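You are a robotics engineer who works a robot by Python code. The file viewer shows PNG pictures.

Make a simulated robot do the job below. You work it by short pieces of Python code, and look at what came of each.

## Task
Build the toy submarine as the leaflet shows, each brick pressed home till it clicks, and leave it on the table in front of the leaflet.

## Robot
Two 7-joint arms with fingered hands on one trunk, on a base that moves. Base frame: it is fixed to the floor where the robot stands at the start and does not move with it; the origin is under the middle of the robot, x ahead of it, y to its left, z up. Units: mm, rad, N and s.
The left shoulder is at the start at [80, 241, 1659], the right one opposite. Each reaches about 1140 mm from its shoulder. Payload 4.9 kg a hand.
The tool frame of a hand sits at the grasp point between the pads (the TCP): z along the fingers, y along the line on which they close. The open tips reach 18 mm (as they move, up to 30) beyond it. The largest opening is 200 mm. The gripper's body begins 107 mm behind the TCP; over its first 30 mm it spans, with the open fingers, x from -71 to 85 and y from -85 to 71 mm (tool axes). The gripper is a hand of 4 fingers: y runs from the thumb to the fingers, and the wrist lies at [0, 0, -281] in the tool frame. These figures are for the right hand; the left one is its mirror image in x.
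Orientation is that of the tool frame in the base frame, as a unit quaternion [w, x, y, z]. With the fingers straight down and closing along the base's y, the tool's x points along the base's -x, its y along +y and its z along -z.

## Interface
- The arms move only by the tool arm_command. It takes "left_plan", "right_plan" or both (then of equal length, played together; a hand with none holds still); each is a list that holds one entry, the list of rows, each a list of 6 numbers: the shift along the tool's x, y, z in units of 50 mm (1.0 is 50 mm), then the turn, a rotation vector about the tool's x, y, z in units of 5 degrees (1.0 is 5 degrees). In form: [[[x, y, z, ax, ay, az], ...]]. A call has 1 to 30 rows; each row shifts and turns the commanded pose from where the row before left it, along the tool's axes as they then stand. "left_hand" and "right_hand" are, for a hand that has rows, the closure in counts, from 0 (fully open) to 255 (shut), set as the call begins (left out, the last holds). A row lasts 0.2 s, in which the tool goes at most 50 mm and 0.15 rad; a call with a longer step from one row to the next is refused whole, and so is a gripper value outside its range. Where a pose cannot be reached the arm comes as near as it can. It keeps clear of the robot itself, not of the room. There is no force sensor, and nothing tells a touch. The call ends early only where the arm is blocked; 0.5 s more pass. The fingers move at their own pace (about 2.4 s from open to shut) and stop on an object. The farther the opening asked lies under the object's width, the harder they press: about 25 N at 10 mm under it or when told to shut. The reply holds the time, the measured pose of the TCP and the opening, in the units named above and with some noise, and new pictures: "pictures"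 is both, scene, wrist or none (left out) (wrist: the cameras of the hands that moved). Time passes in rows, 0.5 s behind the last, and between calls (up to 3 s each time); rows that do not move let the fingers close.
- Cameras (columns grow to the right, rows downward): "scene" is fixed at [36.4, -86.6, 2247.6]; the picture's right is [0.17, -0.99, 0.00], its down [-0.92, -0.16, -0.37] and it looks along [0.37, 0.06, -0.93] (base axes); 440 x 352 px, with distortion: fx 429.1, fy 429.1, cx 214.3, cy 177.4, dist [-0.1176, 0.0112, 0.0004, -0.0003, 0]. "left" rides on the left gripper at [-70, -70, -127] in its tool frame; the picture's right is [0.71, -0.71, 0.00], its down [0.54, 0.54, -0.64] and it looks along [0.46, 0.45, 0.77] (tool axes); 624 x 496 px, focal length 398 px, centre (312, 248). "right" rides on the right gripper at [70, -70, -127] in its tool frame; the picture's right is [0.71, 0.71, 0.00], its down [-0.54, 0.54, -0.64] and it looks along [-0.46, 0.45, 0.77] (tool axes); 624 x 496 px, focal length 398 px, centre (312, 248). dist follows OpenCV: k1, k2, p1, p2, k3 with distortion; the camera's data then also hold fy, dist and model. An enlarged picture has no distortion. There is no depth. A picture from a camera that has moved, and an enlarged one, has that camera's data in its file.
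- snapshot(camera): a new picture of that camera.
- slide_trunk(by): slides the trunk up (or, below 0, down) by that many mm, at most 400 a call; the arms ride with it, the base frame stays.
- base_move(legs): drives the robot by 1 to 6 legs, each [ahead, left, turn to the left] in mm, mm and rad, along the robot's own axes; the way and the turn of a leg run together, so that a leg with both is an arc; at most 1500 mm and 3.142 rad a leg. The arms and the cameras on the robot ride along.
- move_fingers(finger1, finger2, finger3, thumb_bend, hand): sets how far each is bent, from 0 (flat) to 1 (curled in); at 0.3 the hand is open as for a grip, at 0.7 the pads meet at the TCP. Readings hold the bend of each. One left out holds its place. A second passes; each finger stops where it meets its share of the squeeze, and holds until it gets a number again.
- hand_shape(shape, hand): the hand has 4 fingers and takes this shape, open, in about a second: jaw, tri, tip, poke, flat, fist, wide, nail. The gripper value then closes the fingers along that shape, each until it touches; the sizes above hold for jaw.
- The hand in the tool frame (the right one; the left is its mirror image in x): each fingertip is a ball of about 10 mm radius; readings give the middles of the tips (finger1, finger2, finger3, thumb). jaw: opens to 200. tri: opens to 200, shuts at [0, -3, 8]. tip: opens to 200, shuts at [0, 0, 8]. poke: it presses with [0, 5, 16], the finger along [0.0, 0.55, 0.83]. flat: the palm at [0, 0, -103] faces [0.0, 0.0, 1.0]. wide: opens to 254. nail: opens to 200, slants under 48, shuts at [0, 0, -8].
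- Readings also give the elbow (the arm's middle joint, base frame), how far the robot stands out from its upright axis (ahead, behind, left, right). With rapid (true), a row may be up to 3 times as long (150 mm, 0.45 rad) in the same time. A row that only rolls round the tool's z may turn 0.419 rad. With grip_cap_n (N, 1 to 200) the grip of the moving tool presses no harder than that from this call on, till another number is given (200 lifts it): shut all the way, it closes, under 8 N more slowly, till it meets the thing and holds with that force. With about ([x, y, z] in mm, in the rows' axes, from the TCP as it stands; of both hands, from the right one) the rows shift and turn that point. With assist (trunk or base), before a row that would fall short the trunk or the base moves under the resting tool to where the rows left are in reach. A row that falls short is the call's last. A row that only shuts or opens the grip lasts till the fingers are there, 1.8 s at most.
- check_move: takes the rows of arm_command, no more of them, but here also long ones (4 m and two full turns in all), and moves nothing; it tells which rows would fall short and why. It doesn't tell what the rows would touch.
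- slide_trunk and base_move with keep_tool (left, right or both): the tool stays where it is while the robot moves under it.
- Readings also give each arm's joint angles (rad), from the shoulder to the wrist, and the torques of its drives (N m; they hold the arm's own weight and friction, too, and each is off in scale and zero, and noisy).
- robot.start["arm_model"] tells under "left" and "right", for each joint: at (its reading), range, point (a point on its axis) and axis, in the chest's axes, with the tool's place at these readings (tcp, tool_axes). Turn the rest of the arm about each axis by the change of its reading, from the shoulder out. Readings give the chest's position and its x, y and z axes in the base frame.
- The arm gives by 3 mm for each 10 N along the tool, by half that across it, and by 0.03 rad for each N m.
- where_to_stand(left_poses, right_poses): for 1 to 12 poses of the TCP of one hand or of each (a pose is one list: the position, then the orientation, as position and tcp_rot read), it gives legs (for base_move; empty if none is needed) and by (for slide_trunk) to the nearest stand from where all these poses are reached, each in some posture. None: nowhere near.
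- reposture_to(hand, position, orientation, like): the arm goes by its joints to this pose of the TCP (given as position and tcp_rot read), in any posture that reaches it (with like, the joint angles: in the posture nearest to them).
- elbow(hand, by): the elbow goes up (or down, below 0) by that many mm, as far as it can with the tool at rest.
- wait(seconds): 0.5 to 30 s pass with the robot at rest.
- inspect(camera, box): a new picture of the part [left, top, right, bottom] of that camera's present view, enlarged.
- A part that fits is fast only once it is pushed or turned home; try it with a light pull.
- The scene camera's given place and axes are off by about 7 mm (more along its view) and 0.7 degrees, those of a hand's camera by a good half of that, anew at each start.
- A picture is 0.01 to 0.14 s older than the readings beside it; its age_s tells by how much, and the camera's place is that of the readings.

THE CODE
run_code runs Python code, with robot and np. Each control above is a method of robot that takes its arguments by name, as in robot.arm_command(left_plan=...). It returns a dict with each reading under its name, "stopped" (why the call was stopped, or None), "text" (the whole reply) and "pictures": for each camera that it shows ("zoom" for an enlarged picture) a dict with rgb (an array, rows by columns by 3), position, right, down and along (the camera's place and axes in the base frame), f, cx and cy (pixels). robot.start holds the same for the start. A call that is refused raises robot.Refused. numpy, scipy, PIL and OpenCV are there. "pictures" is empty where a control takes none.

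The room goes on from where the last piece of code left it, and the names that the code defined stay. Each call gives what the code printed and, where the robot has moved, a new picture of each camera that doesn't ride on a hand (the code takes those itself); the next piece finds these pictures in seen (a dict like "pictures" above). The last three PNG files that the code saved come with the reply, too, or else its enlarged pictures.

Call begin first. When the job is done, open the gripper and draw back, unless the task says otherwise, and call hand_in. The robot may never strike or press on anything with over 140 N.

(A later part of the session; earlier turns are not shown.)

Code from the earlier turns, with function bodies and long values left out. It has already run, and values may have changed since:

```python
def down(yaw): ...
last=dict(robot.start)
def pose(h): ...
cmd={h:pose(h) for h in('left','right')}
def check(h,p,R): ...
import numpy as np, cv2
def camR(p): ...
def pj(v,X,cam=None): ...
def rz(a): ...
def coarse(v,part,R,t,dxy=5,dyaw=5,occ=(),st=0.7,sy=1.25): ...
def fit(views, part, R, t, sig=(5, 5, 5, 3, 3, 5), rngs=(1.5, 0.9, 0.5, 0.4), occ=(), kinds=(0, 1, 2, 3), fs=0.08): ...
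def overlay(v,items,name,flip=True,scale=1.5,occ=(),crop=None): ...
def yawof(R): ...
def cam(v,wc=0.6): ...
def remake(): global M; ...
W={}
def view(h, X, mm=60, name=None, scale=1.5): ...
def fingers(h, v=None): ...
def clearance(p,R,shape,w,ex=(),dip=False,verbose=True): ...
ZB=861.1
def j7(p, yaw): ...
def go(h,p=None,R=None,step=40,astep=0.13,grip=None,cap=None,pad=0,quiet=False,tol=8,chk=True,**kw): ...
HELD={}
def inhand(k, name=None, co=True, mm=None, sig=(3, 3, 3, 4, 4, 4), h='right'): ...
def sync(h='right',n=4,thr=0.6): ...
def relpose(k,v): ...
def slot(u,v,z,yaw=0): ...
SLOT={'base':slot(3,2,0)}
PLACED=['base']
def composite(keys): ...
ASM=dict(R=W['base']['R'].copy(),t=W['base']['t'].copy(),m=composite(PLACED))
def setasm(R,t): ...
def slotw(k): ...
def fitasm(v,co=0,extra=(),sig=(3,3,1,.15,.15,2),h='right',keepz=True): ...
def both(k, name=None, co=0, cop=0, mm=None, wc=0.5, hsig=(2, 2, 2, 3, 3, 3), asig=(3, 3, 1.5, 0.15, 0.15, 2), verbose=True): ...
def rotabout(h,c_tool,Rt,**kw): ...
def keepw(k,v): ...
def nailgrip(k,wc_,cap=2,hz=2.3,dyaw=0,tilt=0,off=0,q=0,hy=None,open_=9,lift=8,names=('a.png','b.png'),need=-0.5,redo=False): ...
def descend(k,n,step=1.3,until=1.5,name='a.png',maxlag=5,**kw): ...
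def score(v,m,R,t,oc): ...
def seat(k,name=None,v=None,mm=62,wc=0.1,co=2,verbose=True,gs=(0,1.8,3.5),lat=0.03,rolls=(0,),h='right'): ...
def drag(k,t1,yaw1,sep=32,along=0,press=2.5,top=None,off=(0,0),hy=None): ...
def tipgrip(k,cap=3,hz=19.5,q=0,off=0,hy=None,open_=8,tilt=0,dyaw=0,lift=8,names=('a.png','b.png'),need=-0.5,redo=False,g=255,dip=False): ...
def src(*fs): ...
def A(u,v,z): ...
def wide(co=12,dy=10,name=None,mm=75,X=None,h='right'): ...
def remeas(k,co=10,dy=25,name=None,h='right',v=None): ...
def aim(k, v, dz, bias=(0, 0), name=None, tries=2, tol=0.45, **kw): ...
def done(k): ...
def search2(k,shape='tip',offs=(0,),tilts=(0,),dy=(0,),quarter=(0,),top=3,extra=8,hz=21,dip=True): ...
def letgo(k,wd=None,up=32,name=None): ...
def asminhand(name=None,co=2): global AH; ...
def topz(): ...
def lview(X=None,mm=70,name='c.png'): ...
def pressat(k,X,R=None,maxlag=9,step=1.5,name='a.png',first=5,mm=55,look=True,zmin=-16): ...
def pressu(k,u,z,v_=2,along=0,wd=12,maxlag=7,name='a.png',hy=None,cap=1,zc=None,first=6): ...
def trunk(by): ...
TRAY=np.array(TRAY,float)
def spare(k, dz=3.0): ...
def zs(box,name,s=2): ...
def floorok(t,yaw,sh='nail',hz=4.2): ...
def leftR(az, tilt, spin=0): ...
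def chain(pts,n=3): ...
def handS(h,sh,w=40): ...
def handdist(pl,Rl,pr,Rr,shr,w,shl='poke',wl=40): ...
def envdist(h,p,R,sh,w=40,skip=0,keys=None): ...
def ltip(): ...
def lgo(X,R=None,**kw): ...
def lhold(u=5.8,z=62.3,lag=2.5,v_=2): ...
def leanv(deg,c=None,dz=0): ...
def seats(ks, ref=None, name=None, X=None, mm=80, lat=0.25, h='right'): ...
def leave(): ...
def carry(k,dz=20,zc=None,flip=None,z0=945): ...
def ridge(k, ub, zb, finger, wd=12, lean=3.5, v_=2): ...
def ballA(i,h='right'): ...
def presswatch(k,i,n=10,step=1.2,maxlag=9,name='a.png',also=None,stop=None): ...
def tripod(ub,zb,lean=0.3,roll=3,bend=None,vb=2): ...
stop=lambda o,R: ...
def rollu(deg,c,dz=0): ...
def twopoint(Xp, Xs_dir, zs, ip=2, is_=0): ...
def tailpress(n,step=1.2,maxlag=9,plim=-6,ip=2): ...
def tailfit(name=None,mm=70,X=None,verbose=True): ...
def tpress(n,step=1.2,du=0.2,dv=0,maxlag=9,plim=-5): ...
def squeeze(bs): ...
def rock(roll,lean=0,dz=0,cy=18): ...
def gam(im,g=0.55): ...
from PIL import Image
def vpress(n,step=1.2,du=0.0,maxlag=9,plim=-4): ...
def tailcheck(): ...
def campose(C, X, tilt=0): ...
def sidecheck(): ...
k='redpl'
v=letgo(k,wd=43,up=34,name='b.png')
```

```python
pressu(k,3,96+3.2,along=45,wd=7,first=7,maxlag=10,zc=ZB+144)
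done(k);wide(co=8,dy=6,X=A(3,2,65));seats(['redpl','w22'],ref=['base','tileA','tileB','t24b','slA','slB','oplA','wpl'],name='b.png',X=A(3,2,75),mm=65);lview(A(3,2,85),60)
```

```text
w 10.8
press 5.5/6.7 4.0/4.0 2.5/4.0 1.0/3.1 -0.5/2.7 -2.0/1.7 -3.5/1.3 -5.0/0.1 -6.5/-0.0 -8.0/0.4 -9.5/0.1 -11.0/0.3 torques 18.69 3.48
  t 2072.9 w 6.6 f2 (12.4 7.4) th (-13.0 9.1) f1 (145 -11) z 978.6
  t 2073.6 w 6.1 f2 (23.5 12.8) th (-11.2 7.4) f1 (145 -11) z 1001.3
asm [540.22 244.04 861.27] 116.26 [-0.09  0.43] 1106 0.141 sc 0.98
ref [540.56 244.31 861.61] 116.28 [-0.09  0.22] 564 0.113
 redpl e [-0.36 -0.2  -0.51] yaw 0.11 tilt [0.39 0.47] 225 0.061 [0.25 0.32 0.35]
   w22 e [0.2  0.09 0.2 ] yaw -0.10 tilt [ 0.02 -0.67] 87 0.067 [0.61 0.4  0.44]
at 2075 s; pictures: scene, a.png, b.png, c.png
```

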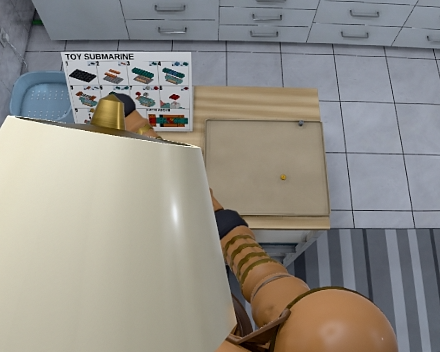

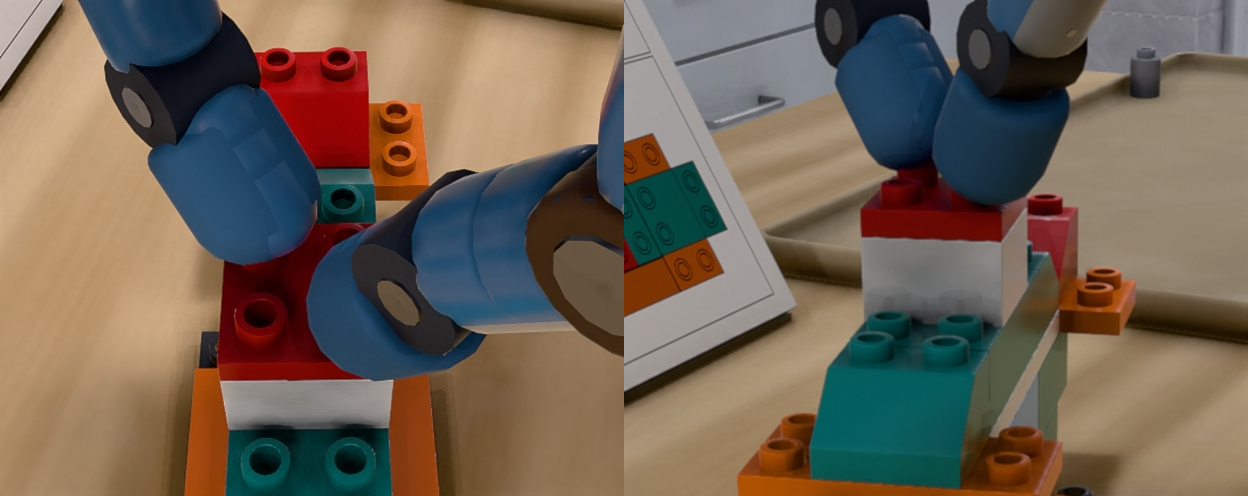

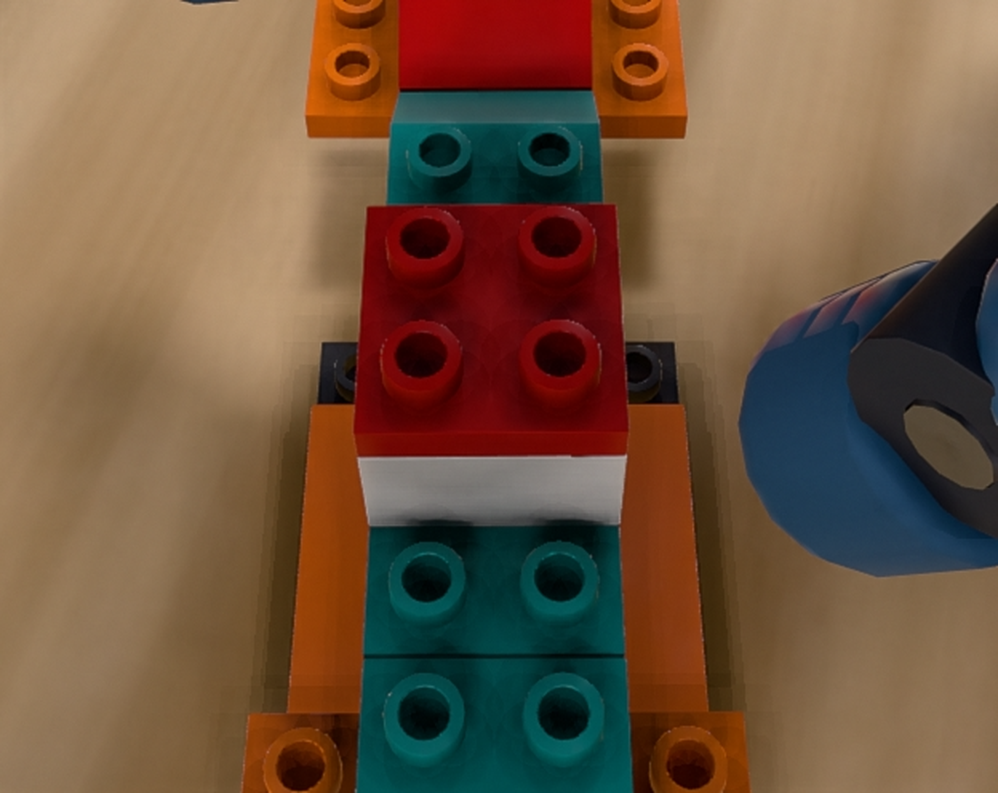

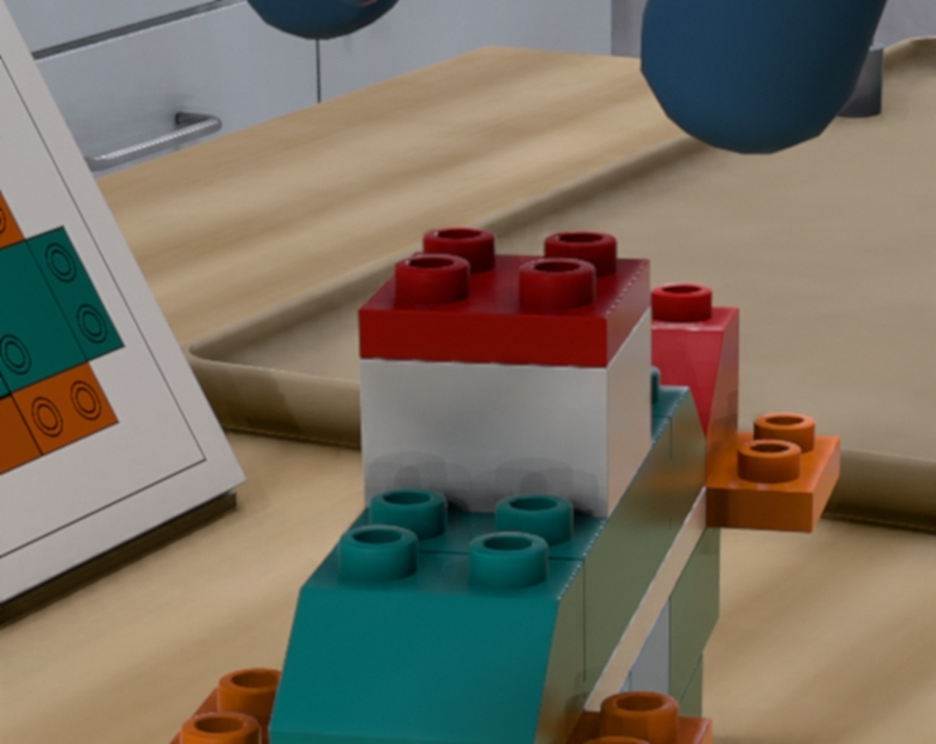

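```python
pressu(k,2.97,96+3.2,along=-45,wd=7,first=3,maxlag=10,zc=ZB+140)
wide(co=8,dy=6,X=A(3,2,65))
p,R,yaw=campose(A(3,2+16,165),A(3,2,80),15);print(p,envdist('right',p,R,'tip',100),[(p+R@np.array(f))-[0,0,ZB] for f in last['right_fingertips']]);check('right',p,R)
```

```text
w 9.0
press 1.5/2.0 0.0/0.8 -1.5/0.6 -3.0/0.4 -4.5/0.6 -6.0/0.5 -7.5/1.6 -9.0/1.6 torques 19.95 3.87
  t 2087.1 w 6.4 f2 (12.3 9.0) th (-13.8 8.8) f1 (146 -13) z 979.9
  t 2087.8 w 6.7 f2 (15.4 9.2) th (-11.1 7.2) f1 (146 -13) z 1000.2
asm [540.36 245.47 862.08] 116.43 [-0.31  0.3 ] 1872 0.102 sc 0.96
[430.92 190.15 926.53] [('slR', 16.9), ('oplB', 31.9), ('slB', 33.3)] [array([292.2 , 237.15,  51.62]), array([446.07, 233.29,  65.82]), array([562.27, 140.13, 104.54]), array([419.77, 149.16,  50.31])]
every row is in reach
right fingertips at the last pose, as now bent (base frame): [[292.0, 237.0, 913.0], [445.0, 233.0, 928.0], [562.0, 140.0, 966.0], [419.0, 150.0, 911.0]]
at 2090 s; pictures: scene, a.png
```

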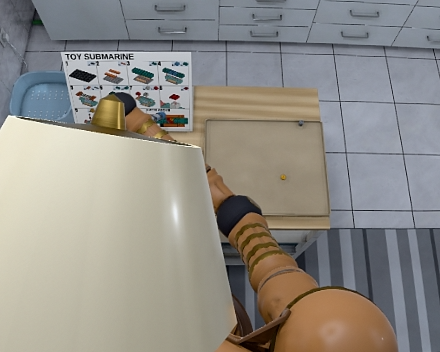

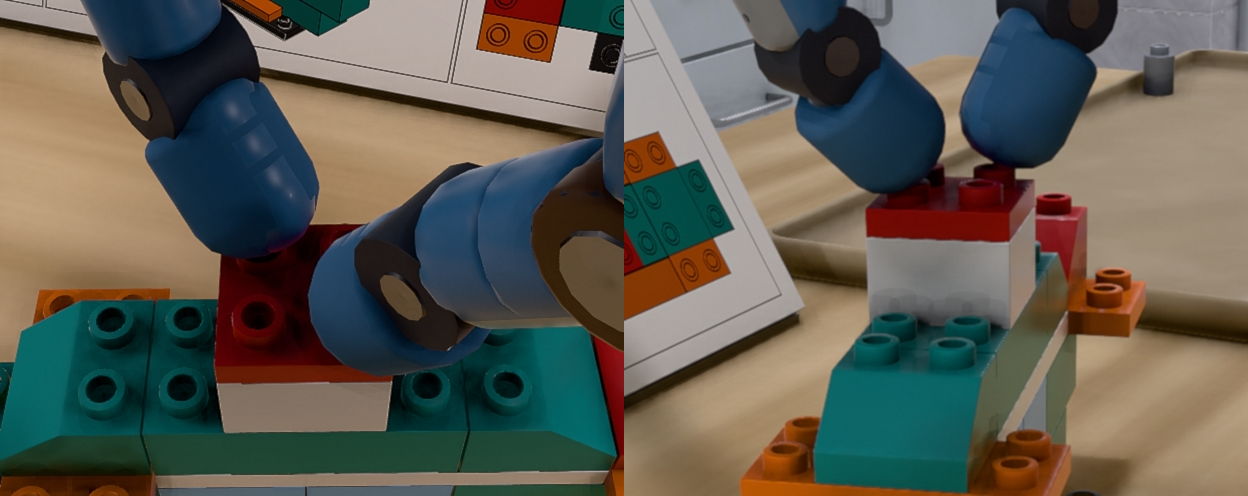

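```python
p,R,yaw=campose(A(3,2+17.5,168),A(3,2,80),15)
go('right',[p[0],p[1],1003],R,quiet=True);go('right',p,quiet=True,pad=2)
v=seats(['redpl','w22','slR','oplB','slA'],ref=['base','tileA','tileB','t24b','blueA','blueB','wpl','slB','slA','t24a','t24c'],X=A(2.5,2,50),mm=105,lat=0.3)
Image.fromarray(gam(v['rgb'][::-1,::-1],0.7)).resize((1248,992),Image.LANCZOS).save('b.png')
a=view('right',A(3,3,80),26);Image.fromarray(gam(a['rgb'][::-1,::-1],0.7)).resize((1248,992),Image.LANCZOS).save('a.png')
s=robot.snapshot(camera='right')['pictures']['right'];Image.fromarray(s['rgb'][::-1,::-1]).resize((1248,992),Image.LANCZOS).save('c.png')
```

```text
ref [539.24 244.35 861.79] 116.22 [-0.25  0.39] 1362 0.162
 redpl e [ 0.16 -0.01  0.08] yaw 0.40 tilt [ 0.18 -0.13] 211 0.148 [0.08 0.2  0.16]
   w22 e [0.09 0.13 0.1 ] yaw -0.02 tilt [-0.82  0.06] 76 0.019 [0.32 0.43 0.75]
   slR e [0.07 0.04 0.  ] yaw -0.82 tilt [-0.17 -0.1 ] 182 0.153 [0.11 0.24 0.22]
  oplB e [ 0.23 -0.14 -0.31] yaw -0.17 tilt [-0.24 -0.69] 142 0.106 [0.18 0.21 0.28]
   slA e [ 0.1  -0.05 -0.16] yaw 0.21 tilt [0.03 0.08] 135 0.11 [0.12 0.29 0.25]
at 2093 s; pictures: scene, b.png, a.png, c.png
```

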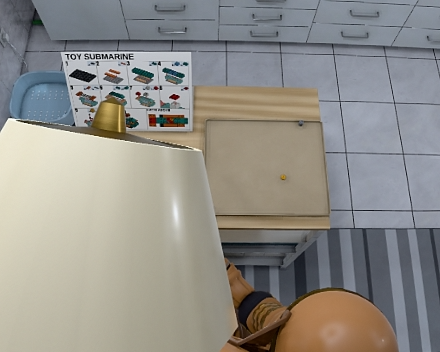

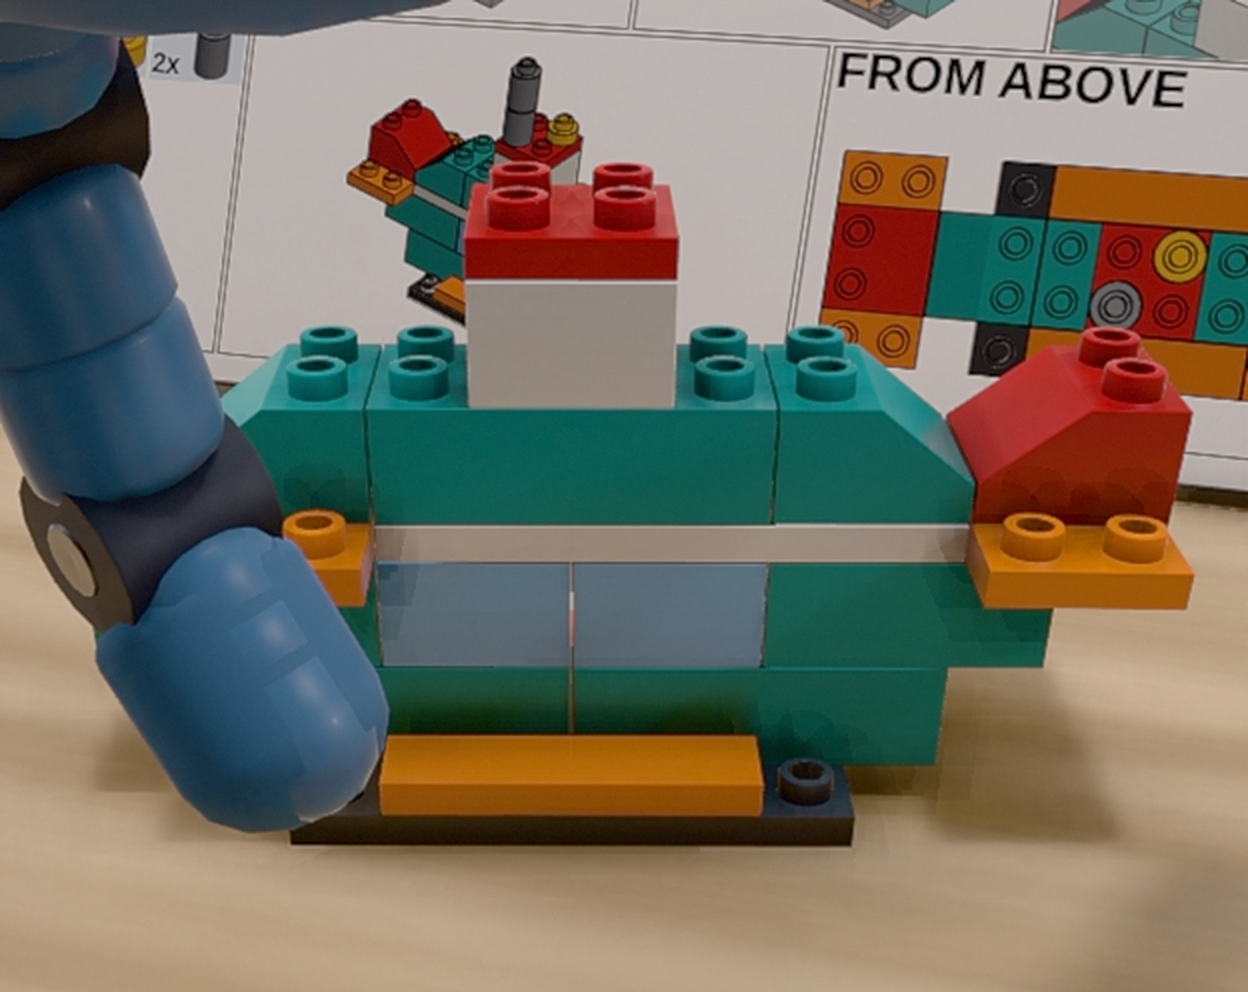

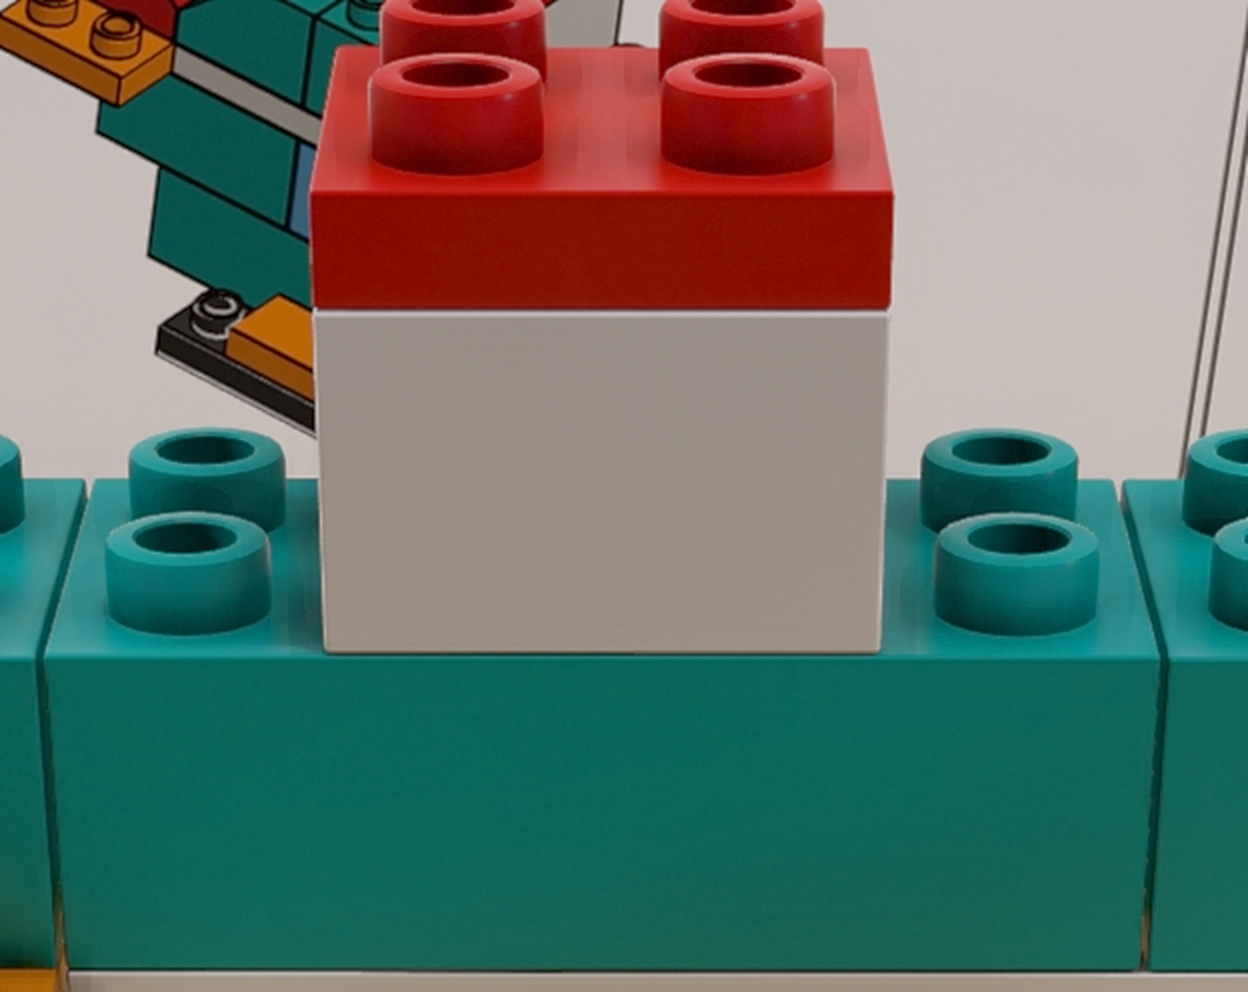

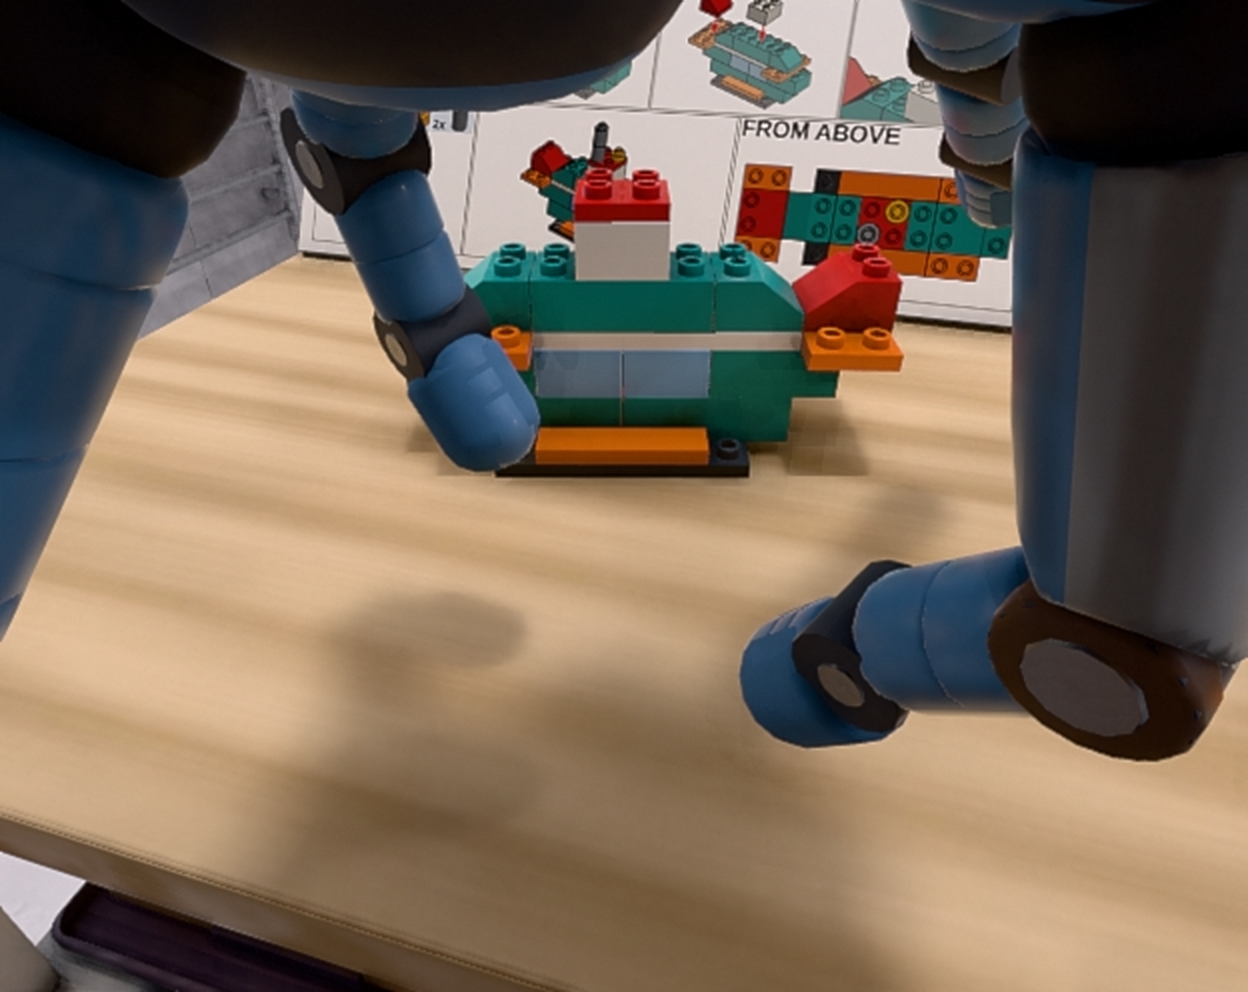

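```python
p=cmd['right'][0];go('right',[p[0],p[1],1006],quiet=True)
ay=yawof(ASM['R']);go('right',A(3,2,144),down(ay-135),quiet=True)
pressu(k,3,96+3.2,v_=2.38,along=0,wd=4,first=3,maxlag=9,zc=ZB+140,hy=ay-90)
wide(co=8,dy=6,X=A(3,2,65));seats(['redpl','w22'],ref=['base','tileA','tileB','t24b','slA','slB','oplA','wpl'],X=A(3,2,75),mm=65)
leave();k='yel';print(TRAY)
for y in range(-180,0,15):
    R=down(y);p=W[k]['t']+[0,0,4.2];print(y,'%.2f'%j7(p,y),'%.1f'%clearance(p,R,'nail',24,ex=[k],verbose=False,dip=True),'%.1f'%clearance(p,R,'nail',24,ex=[k],verbose=False))
```

```text
w 3.8
press 1.5/3.1 0.0/1.6 -1.5/1.5 -3.0/-0.0 -4.5/0.6 -6.0/0.1 -7.5/0.3 -9.0/0.3 torques 20.59 3.05
  t 2107.5 w 3.9 f2 (10.0 6.9) th (-11.4 7.8) f1 (146 -13) z 978.6
  t 2108.2 w 4.0 f2 (18.0 10.2) th (-10.9 7.9) f1 (146 -13) z 1000.2
asm [540.28 244.84 861.68] 116.31 [-0.31  0.33] 1933 0.093 sc 0.95
ref [540.22 245.18 861.91] 116.33 [-0.3   0.28] 1041 0.082
 redpl e [ 0.   -0.15 -0.15] yaw 0.01 tilt [ 0.25 -0.07] 246 0.044 [0.25 0.26 0.27]
   w22 e [-0.25  0.14  0.16] yaw 0.04 tilt [0.86 0.62] 117 0.039 [0.5  0.28 0.23]
[[ 423.4   -0.3]
 [ 768.9   65.9]
 [ 846.3 -345.9]
 [ 499.  -410.9]]
-180 1.40 -12.1 0.1
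-165 1.14 -12.3 0.9
-150 0.88 -7.9 -0.8
-135 0.61 6.7 6.7
-120 0.35 28.3 28.3
-105 0.09 10.9 10.9
-90 -0.17 2.6 2.6
-75 -0.43 0.8 1.6
-60 -0.70 6.3 6.3
-45 -0.96 20.3 20.3
-30 -1.22 13.8 13.8
-15 -1.48 -2.9 0.2
at 2115 s; pictures: scene, a.png
```

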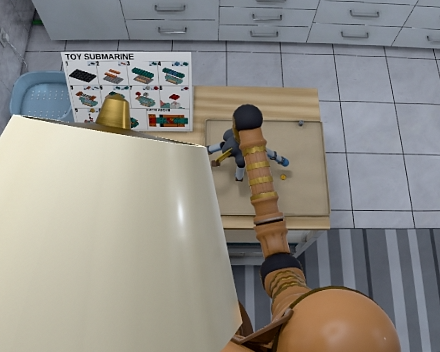

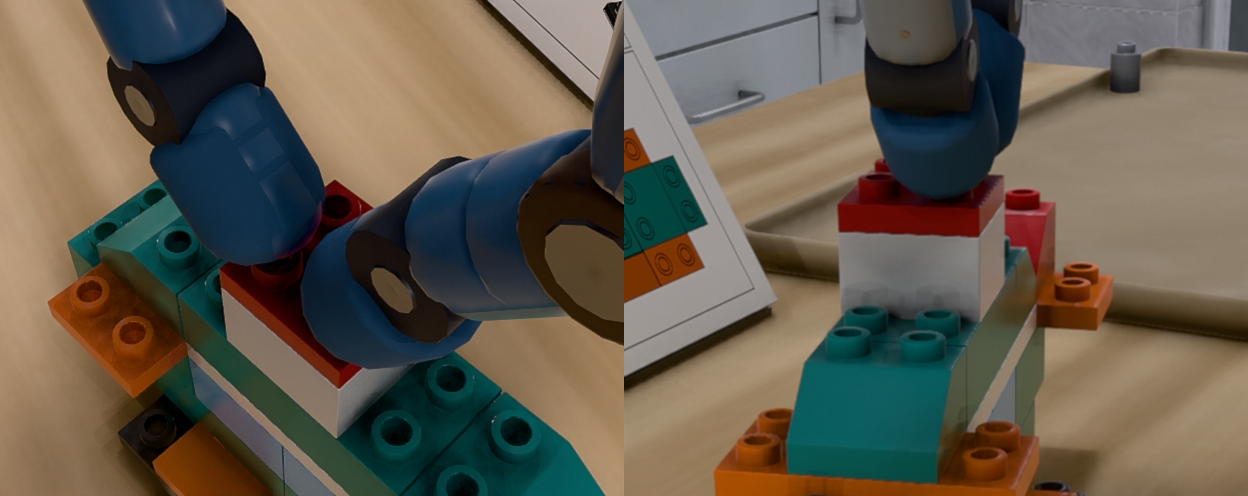

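```python
nailgrip(k,5,cap=3,hz=4.2,open_=8,need=2,hy=-120)
```

```text
yel [ 603.82 -237.34  866.31] yaw 0.00 tilt [0. 0.] 86 0.061 [0.06 0.16 0.29]
  clear: [('rim3', 27.8, (-143, 0)), ('rim2', 28.7, (-143, 0)), ('rim1', 109.2, (143, 0)), ('grayA', 142.0, (0, 68))]
hand to part [ 0.5   0.85 14.73]
before [-1.26 -0.12  6.18]
before [ 1.83 -1.09  2.16]
  t 0.0 w 25.0 f2 (21.7 -7.7) th (-21.6 -7.4) f1 (146 -13) z 869.0
  t 1.4 w 9.1 f2 (13.5 -8.5) th (-15.1 -8.1) f1 (133 -4) z 869.9
  t 2.1 w 9.0 f2 (12.7 -8.4) th (-15.1 -8.1) f1 (133 -4) z 870.0
  t 2.8 w 9.0 f2 (12.7 -8.4) th (-15.1 -8.1) f1 (133 -4) z 870.0
closed [ 1.35 -0.55  3.7 ] [ 0.41 -0.2 ]
  t 3.9 w 9.2 f2 (12.7 -8.4) th (-15.1 -8.1) f1 (132 -2) z 876.0
in hand yel [ 1.69 -0.83  3.9 ] rel yaw 120.15 tilt(world) [ 0.77 -1.27] z 873.0 {'n': 19, 'med': 0.031, 'sd': array([0.57, 1.52, 2.28, 2.23, 2.05, 0.01])}
  t 5.9 w 9.2 f2 (12.7 -8.4) th (-15.1 -8.1) f1 (132 -2) z 875.9
in hand yel [ 1.63 -0.74  4.05] rel yaw 120.15 tilt(world) [ 0.95 -1.52] z 872.8 {'n': 20, 'med': 0.037, 'sd': array([0.58, 1.55, 2.31, 2.25, 2.  , 0.01])}
at 2130 s; pictures: scene, a.png, b.png
```

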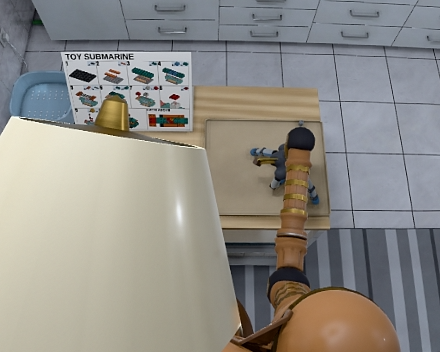

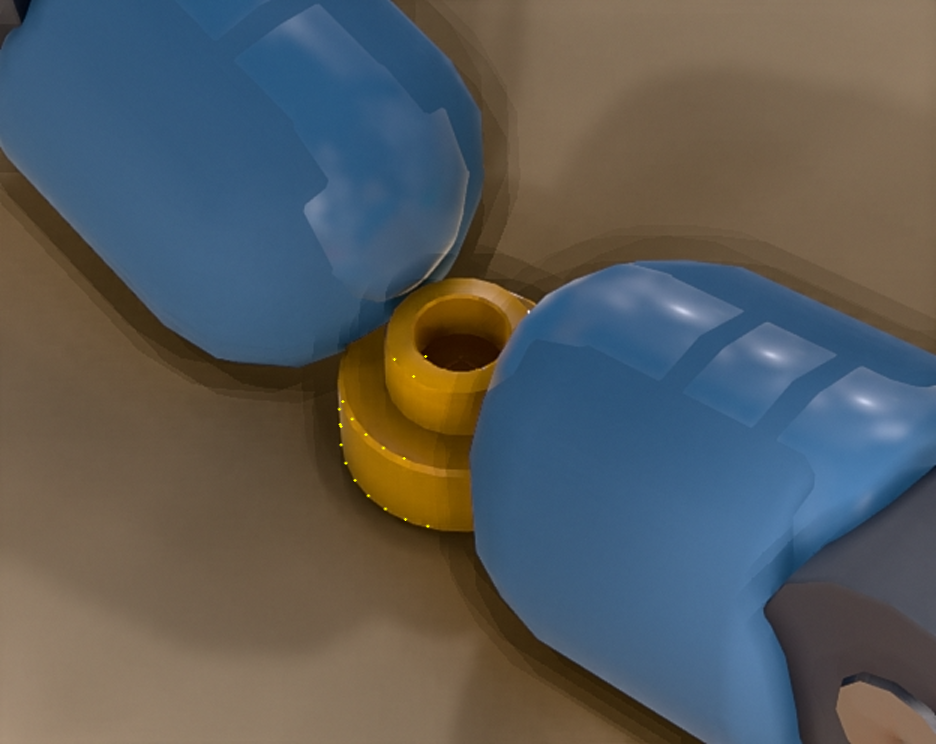

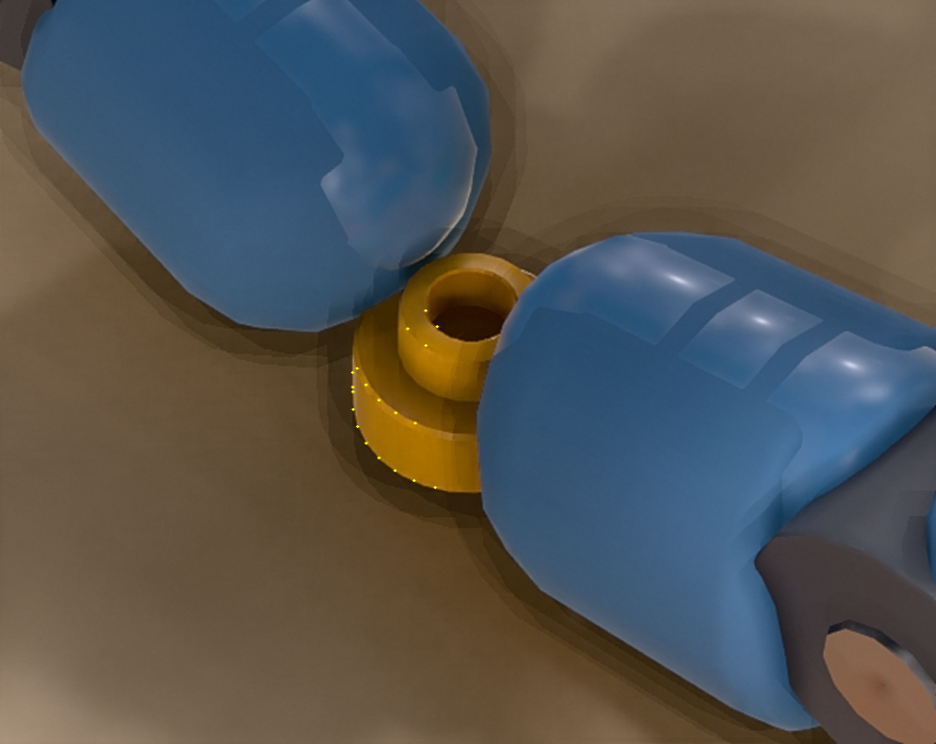

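```python
fingers0=fingers;FR=[15.0]
def fingers(h,v=None):
    return [(c[0],c[1],c[2],FR[0] if i%3==2 else max(FR[0],13.5)) for i,c in enumerate(fingers0(h,v))]
FR[0]=10.5
H0=HELD[k];HELD[k]=(H0[0]*0+cmd['right'][1].T,np.array([1.35,-0.55,3.7]))
v=inhand(k,'a.png',co=False,mm=22,sig=(3,3,0.5,1,1,1))
HELD[k]=(cmd['right'][1].T,np.array([1.35,-0.55,3.7]));v=inhand(k,'b.png',co=False,mm=22,sig=(3,3,3,4,4,1))
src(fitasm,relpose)
```

```text
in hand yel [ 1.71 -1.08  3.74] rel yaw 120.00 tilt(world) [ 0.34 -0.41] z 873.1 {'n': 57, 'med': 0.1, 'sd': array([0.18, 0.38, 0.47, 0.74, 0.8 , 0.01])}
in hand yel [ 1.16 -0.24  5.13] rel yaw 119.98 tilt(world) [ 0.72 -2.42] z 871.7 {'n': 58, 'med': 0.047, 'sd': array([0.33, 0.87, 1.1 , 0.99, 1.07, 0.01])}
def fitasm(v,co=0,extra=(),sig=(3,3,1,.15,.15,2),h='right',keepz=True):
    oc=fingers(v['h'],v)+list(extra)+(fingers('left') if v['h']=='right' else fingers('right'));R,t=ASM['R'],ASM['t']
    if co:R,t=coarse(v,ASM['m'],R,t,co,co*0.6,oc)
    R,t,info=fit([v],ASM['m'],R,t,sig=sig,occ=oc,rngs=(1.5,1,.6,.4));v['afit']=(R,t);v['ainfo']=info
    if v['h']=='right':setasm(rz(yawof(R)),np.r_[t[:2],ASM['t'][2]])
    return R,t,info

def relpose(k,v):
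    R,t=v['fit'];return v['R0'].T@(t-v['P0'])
at 2130 s; pictures: a.png, b.png
```

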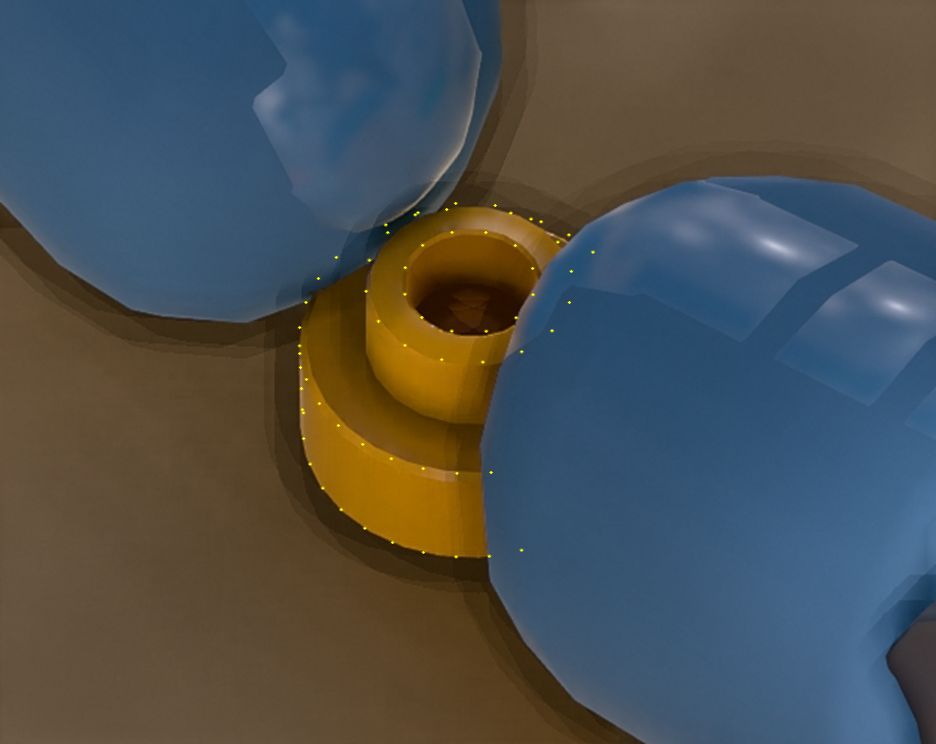

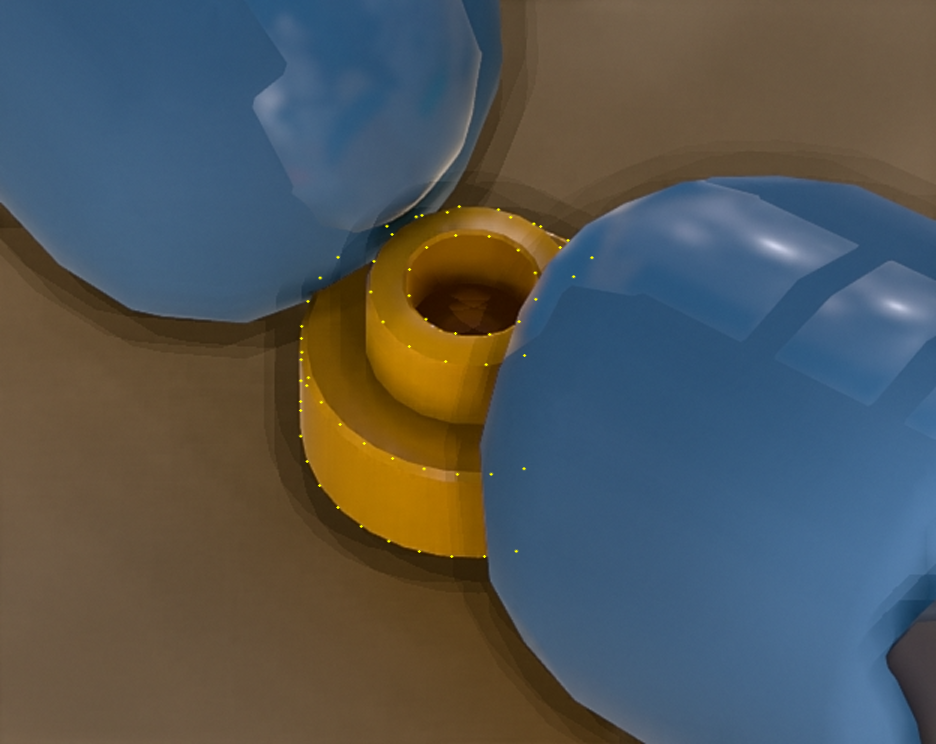

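```python
HELD[k]=(cmd['right'][1].T,np.array([1.7,-1.1,3.8]));SLOT[k]=slot(3.5,2.5,96,0)
ay=yawof(ASM['R']);carry(k,14,flip=ay-135);spare(k)
def two(k,name='a.png',psig=(1.0,1.0,1.0,2,2,.01),start=None,mm=48,upd_=True,verbose=True):
    # a round part against the model, from both hand cameras
    m=M[W[k]['ty']];X=slotw(k)[1]+[0,0,m['h']/2];others=[q for q in PLACED if q!=k];am=composite(others)
    vr=cam(view('right',X-[0,0,4],mm),0.15);fo=fingers('right',vr)
    if start is None:Rh,th=HELD[k];Rw,tw=vr['R0']@Rh,vr['P0']+vr['R0']@th
    else:Rw,tw=ASM['R'].copy(),slotw(k)[1]+[0,0,start]
    oc=fo+[('p',m,Rw,tw)]
    Ra,ta=coarse(vr,am,ASM['R'],ASM['t'],2.5,1.0,oc);Ra,ta,ia=fit([vr],am,Ra,ta,sig=(3,3,1.5,.15,.15,2),occ=oc,rngs=(1.5,1,.6,.4));setasm(rz(yawof(Ra)),np.r_[ta[:2],ASM['t'][2]])
    if start is not None:tw=ta+Ra@(SLOT[k][1]+[0,0,start])
    vl=view('left',X-[0,0,12],45);d=vl['along'];best=None
    for a in np.arange(-6,6.1,1.0):
        for b in np.arange(-6,6.1,1.0):
            t0=ta+a*np.array(vl['right'])+b*np.array(vl['down']);s=score(vl,am,Ra,t0,oc) if 'LOFF' not in globals() or np.linalg.norm([a-LOFF[0],b-LOFF[1]])<2.3 else -1
            if best is None or s>best[0]:best=(s,a,b,t0)
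    Rl,tl,il=fit([vl],am,Ra,best[3],sig=(1.5,1.5,1.5,.15,.15,.15),occ=oc,rngs=(1.5,1,.6,.4));globals()['LOFF']=((tl-ta)@np.array(vl['right']),(tl-ta)@np.array(vl['down']))
    dR=Ra@Rl.T;vl['position']=ta+dR@(np.array(vl['position'])-tl)
    for q in('right','down','along'):vl[q]=dR@np.array(vl[q])
    oc=fo+[('p',am,Ra,ta)];Rw,tw,i1=fit([vr,vl],m,Rw,tw,sig=psig,occ=oc,rngs=(1.2,1,.6,.4))
    if start is None and upd_:HELD[k]=(vr['R0'].T@Rw,vr['R0'].T@(tw-vr['P0']))
    e=Ra.T@(tw-ta)-SLOT[k][1];zz=Ra.T@Rw[:,2];tlt=np.degrees([-zz[1],zz[0]]).round(2)
    if verbose:print('z %.1f/%.1f'%(cmd['right'][0][2],pose('right')[0][2]),'e',e.round(2),'tilt',tlt,i1['n'],i1['med'],'| hand',HELD[k][1].round(2) if k in HELD else '','| asm',ta.round(1),'%.1f'%yawof(Ra),ia['med'],il['n'],il['med'])
    if name:
        overlay(vr,[(m,Rw,tw)],name,occ=oc);overlay(vl,[(m,Rw,tw),(am,Ra,ta)],'c.png',occ=fo+[('p',m,Rw,tw)])
    vr['e']=e;vr['ey']=0;vr['tl']=tlt;return vr
v=both(k,co=4,hsig=(.3,.3,.3,1,1,1))
v=two(k)
```

```text
hy -18.94403629067358 [('redpl', 3.6), ('w22', 9.9), ('t24b', 29.0)] [-0.414, 0.613, -0.674, 1.194, 0.386, -1.693, -0.194]
spare [(81.2, 'oplA'), (65.0, 'oplB')] [131.9, 0.1, -2.3] [-132.7, -0.1, -3.1]
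z 974.9/973.9 e [ 0.03 -0.09 13.02] yaw 0.00 tilt [-0.49 -0.78] | hand [ 1.64 -1.25  3.87] 57 0.102 | asm [539.55 244.86 861.77] 116.32 [-0.41  0.24] 1390 0.114
z 974.9/973.9 e [ 0.17 -0.27 12.69] tilt [-0.4 -1.7] 88 0.076 | hand [ 1.58 -1.01  4.1 ] | asm [539.2 244.8 861.7] 116.4 0.094 1244 0.103
at 2140 s; pictures: scene, a.png, c.png
```

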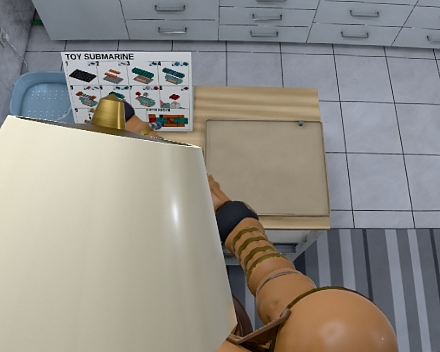

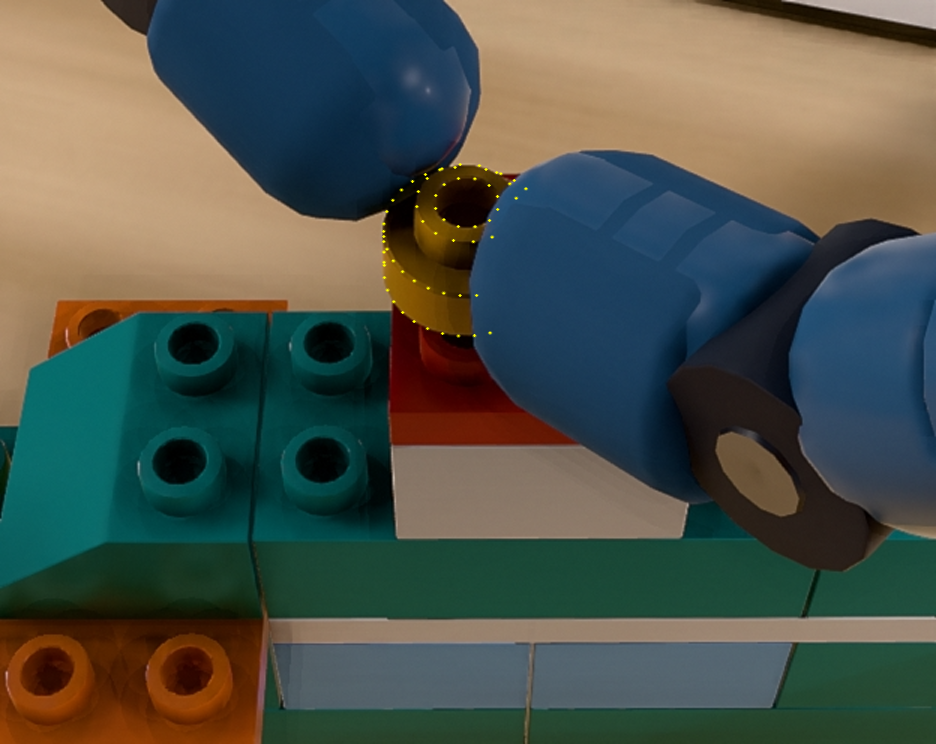

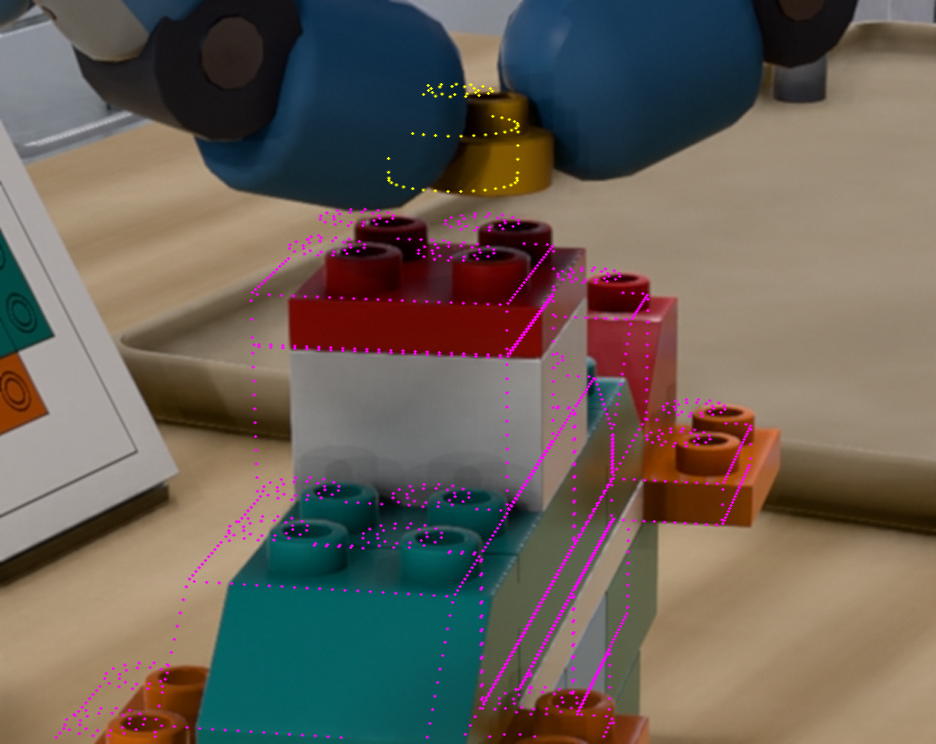

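```python
print(LOFF);am=composite(PLACED);vl=view('left',A(3.5,2.5,87),45);oc=fingers('right')
res=[]
for a in np.arange(-14,14.1,0.7):
    for b in np.arange(LOFF[1]-2.1,LOFF[1]+2.2,0.7):
        t0=ASM['t']+a*np.array(vl['right'])+b*np.array(vl['down']);res.append((score(vl,am,ASM['R'],t0,oc),a,b))
res.sort(reverse=True);print(np.array(res[:6]));LOFF=res[0][1:]
v=two(k)
```

```text
(np.float64(-4.5613454599307675), np.float64(0.23696241866439371))
[[ 0.88 -3.5   0.24]
 [ 0.88 -4.2   0.24]
 [ 0.83 -3.5  -0.46]
 [ 0.82 -4.2   0.94]
 [ 0.74 -3.5   0.94]
 [ 0.73 -4.2   1.64]]
z 974.9/973.9 e [ 0.19 -0.37 12.58] tilt [-0.26 -2.28] 81 0.087 | hand [ 1.54 -0.91  4.22] | asm [539.2 244.8 861.7] 116.4 0.093 1244 0.103
at 2140 s; pictures: a.png, c.png
```

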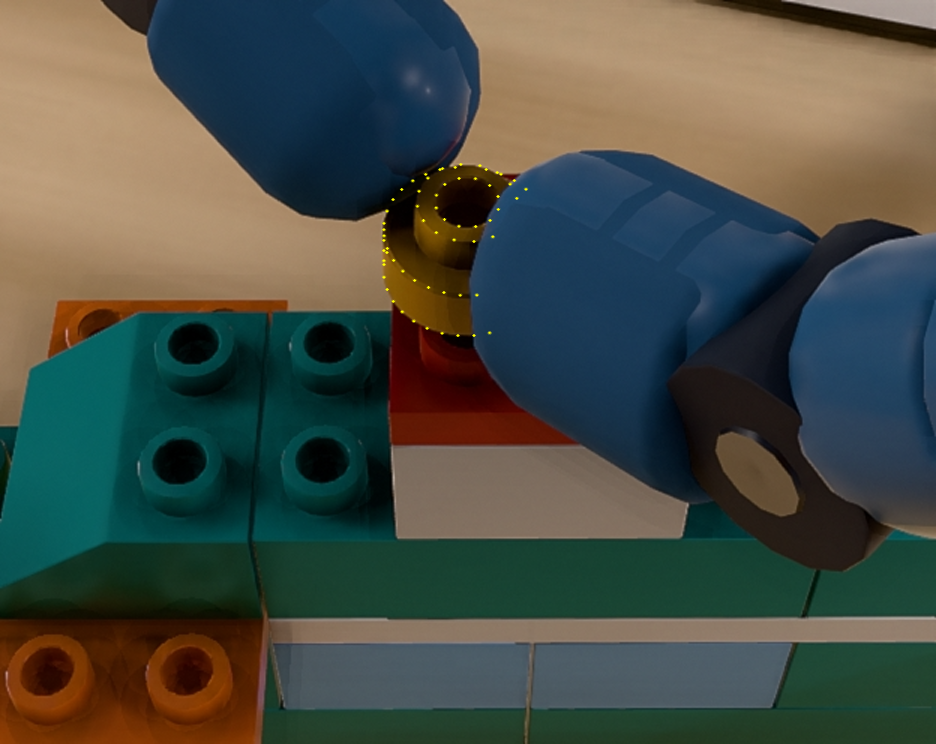

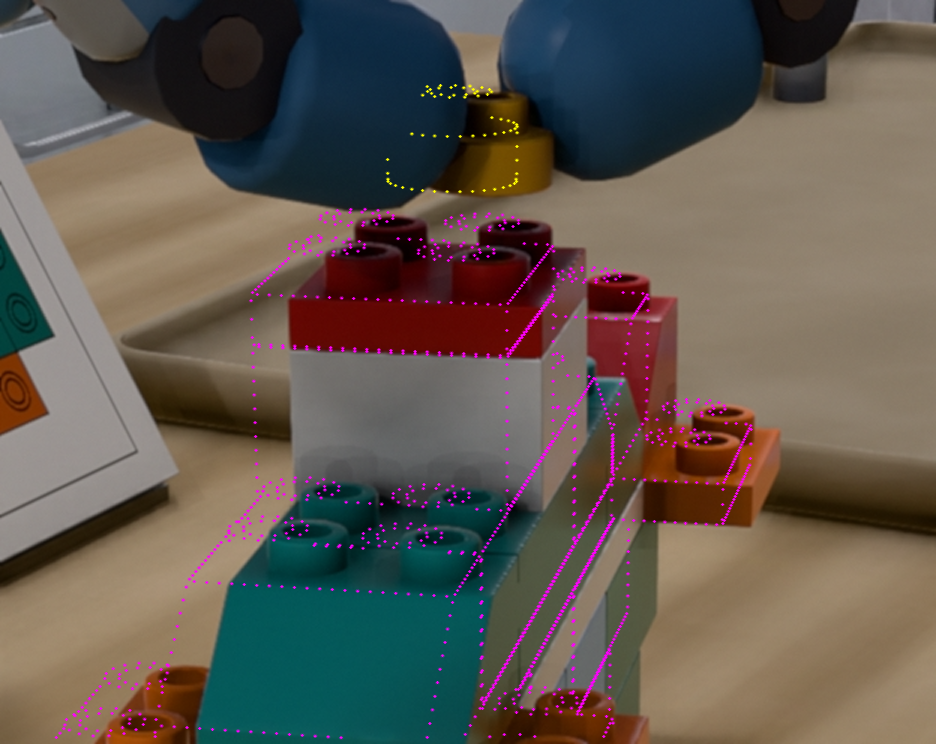

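```python
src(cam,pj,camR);print({q:np.shape(x) for q,x in vl.items()})
```

```text
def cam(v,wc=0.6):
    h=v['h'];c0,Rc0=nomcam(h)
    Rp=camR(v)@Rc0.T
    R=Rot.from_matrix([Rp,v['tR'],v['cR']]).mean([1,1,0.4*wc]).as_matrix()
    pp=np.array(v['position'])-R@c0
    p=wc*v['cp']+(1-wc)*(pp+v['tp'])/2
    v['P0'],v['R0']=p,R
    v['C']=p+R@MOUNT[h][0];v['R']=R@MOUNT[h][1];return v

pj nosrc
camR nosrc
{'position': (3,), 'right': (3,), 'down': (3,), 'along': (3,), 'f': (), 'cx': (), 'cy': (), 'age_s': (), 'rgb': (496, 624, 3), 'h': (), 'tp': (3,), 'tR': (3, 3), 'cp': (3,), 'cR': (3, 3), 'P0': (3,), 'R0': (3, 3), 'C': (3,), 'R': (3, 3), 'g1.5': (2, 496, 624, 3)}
at 2140 s; pictures: none, as the robot has not moved
```

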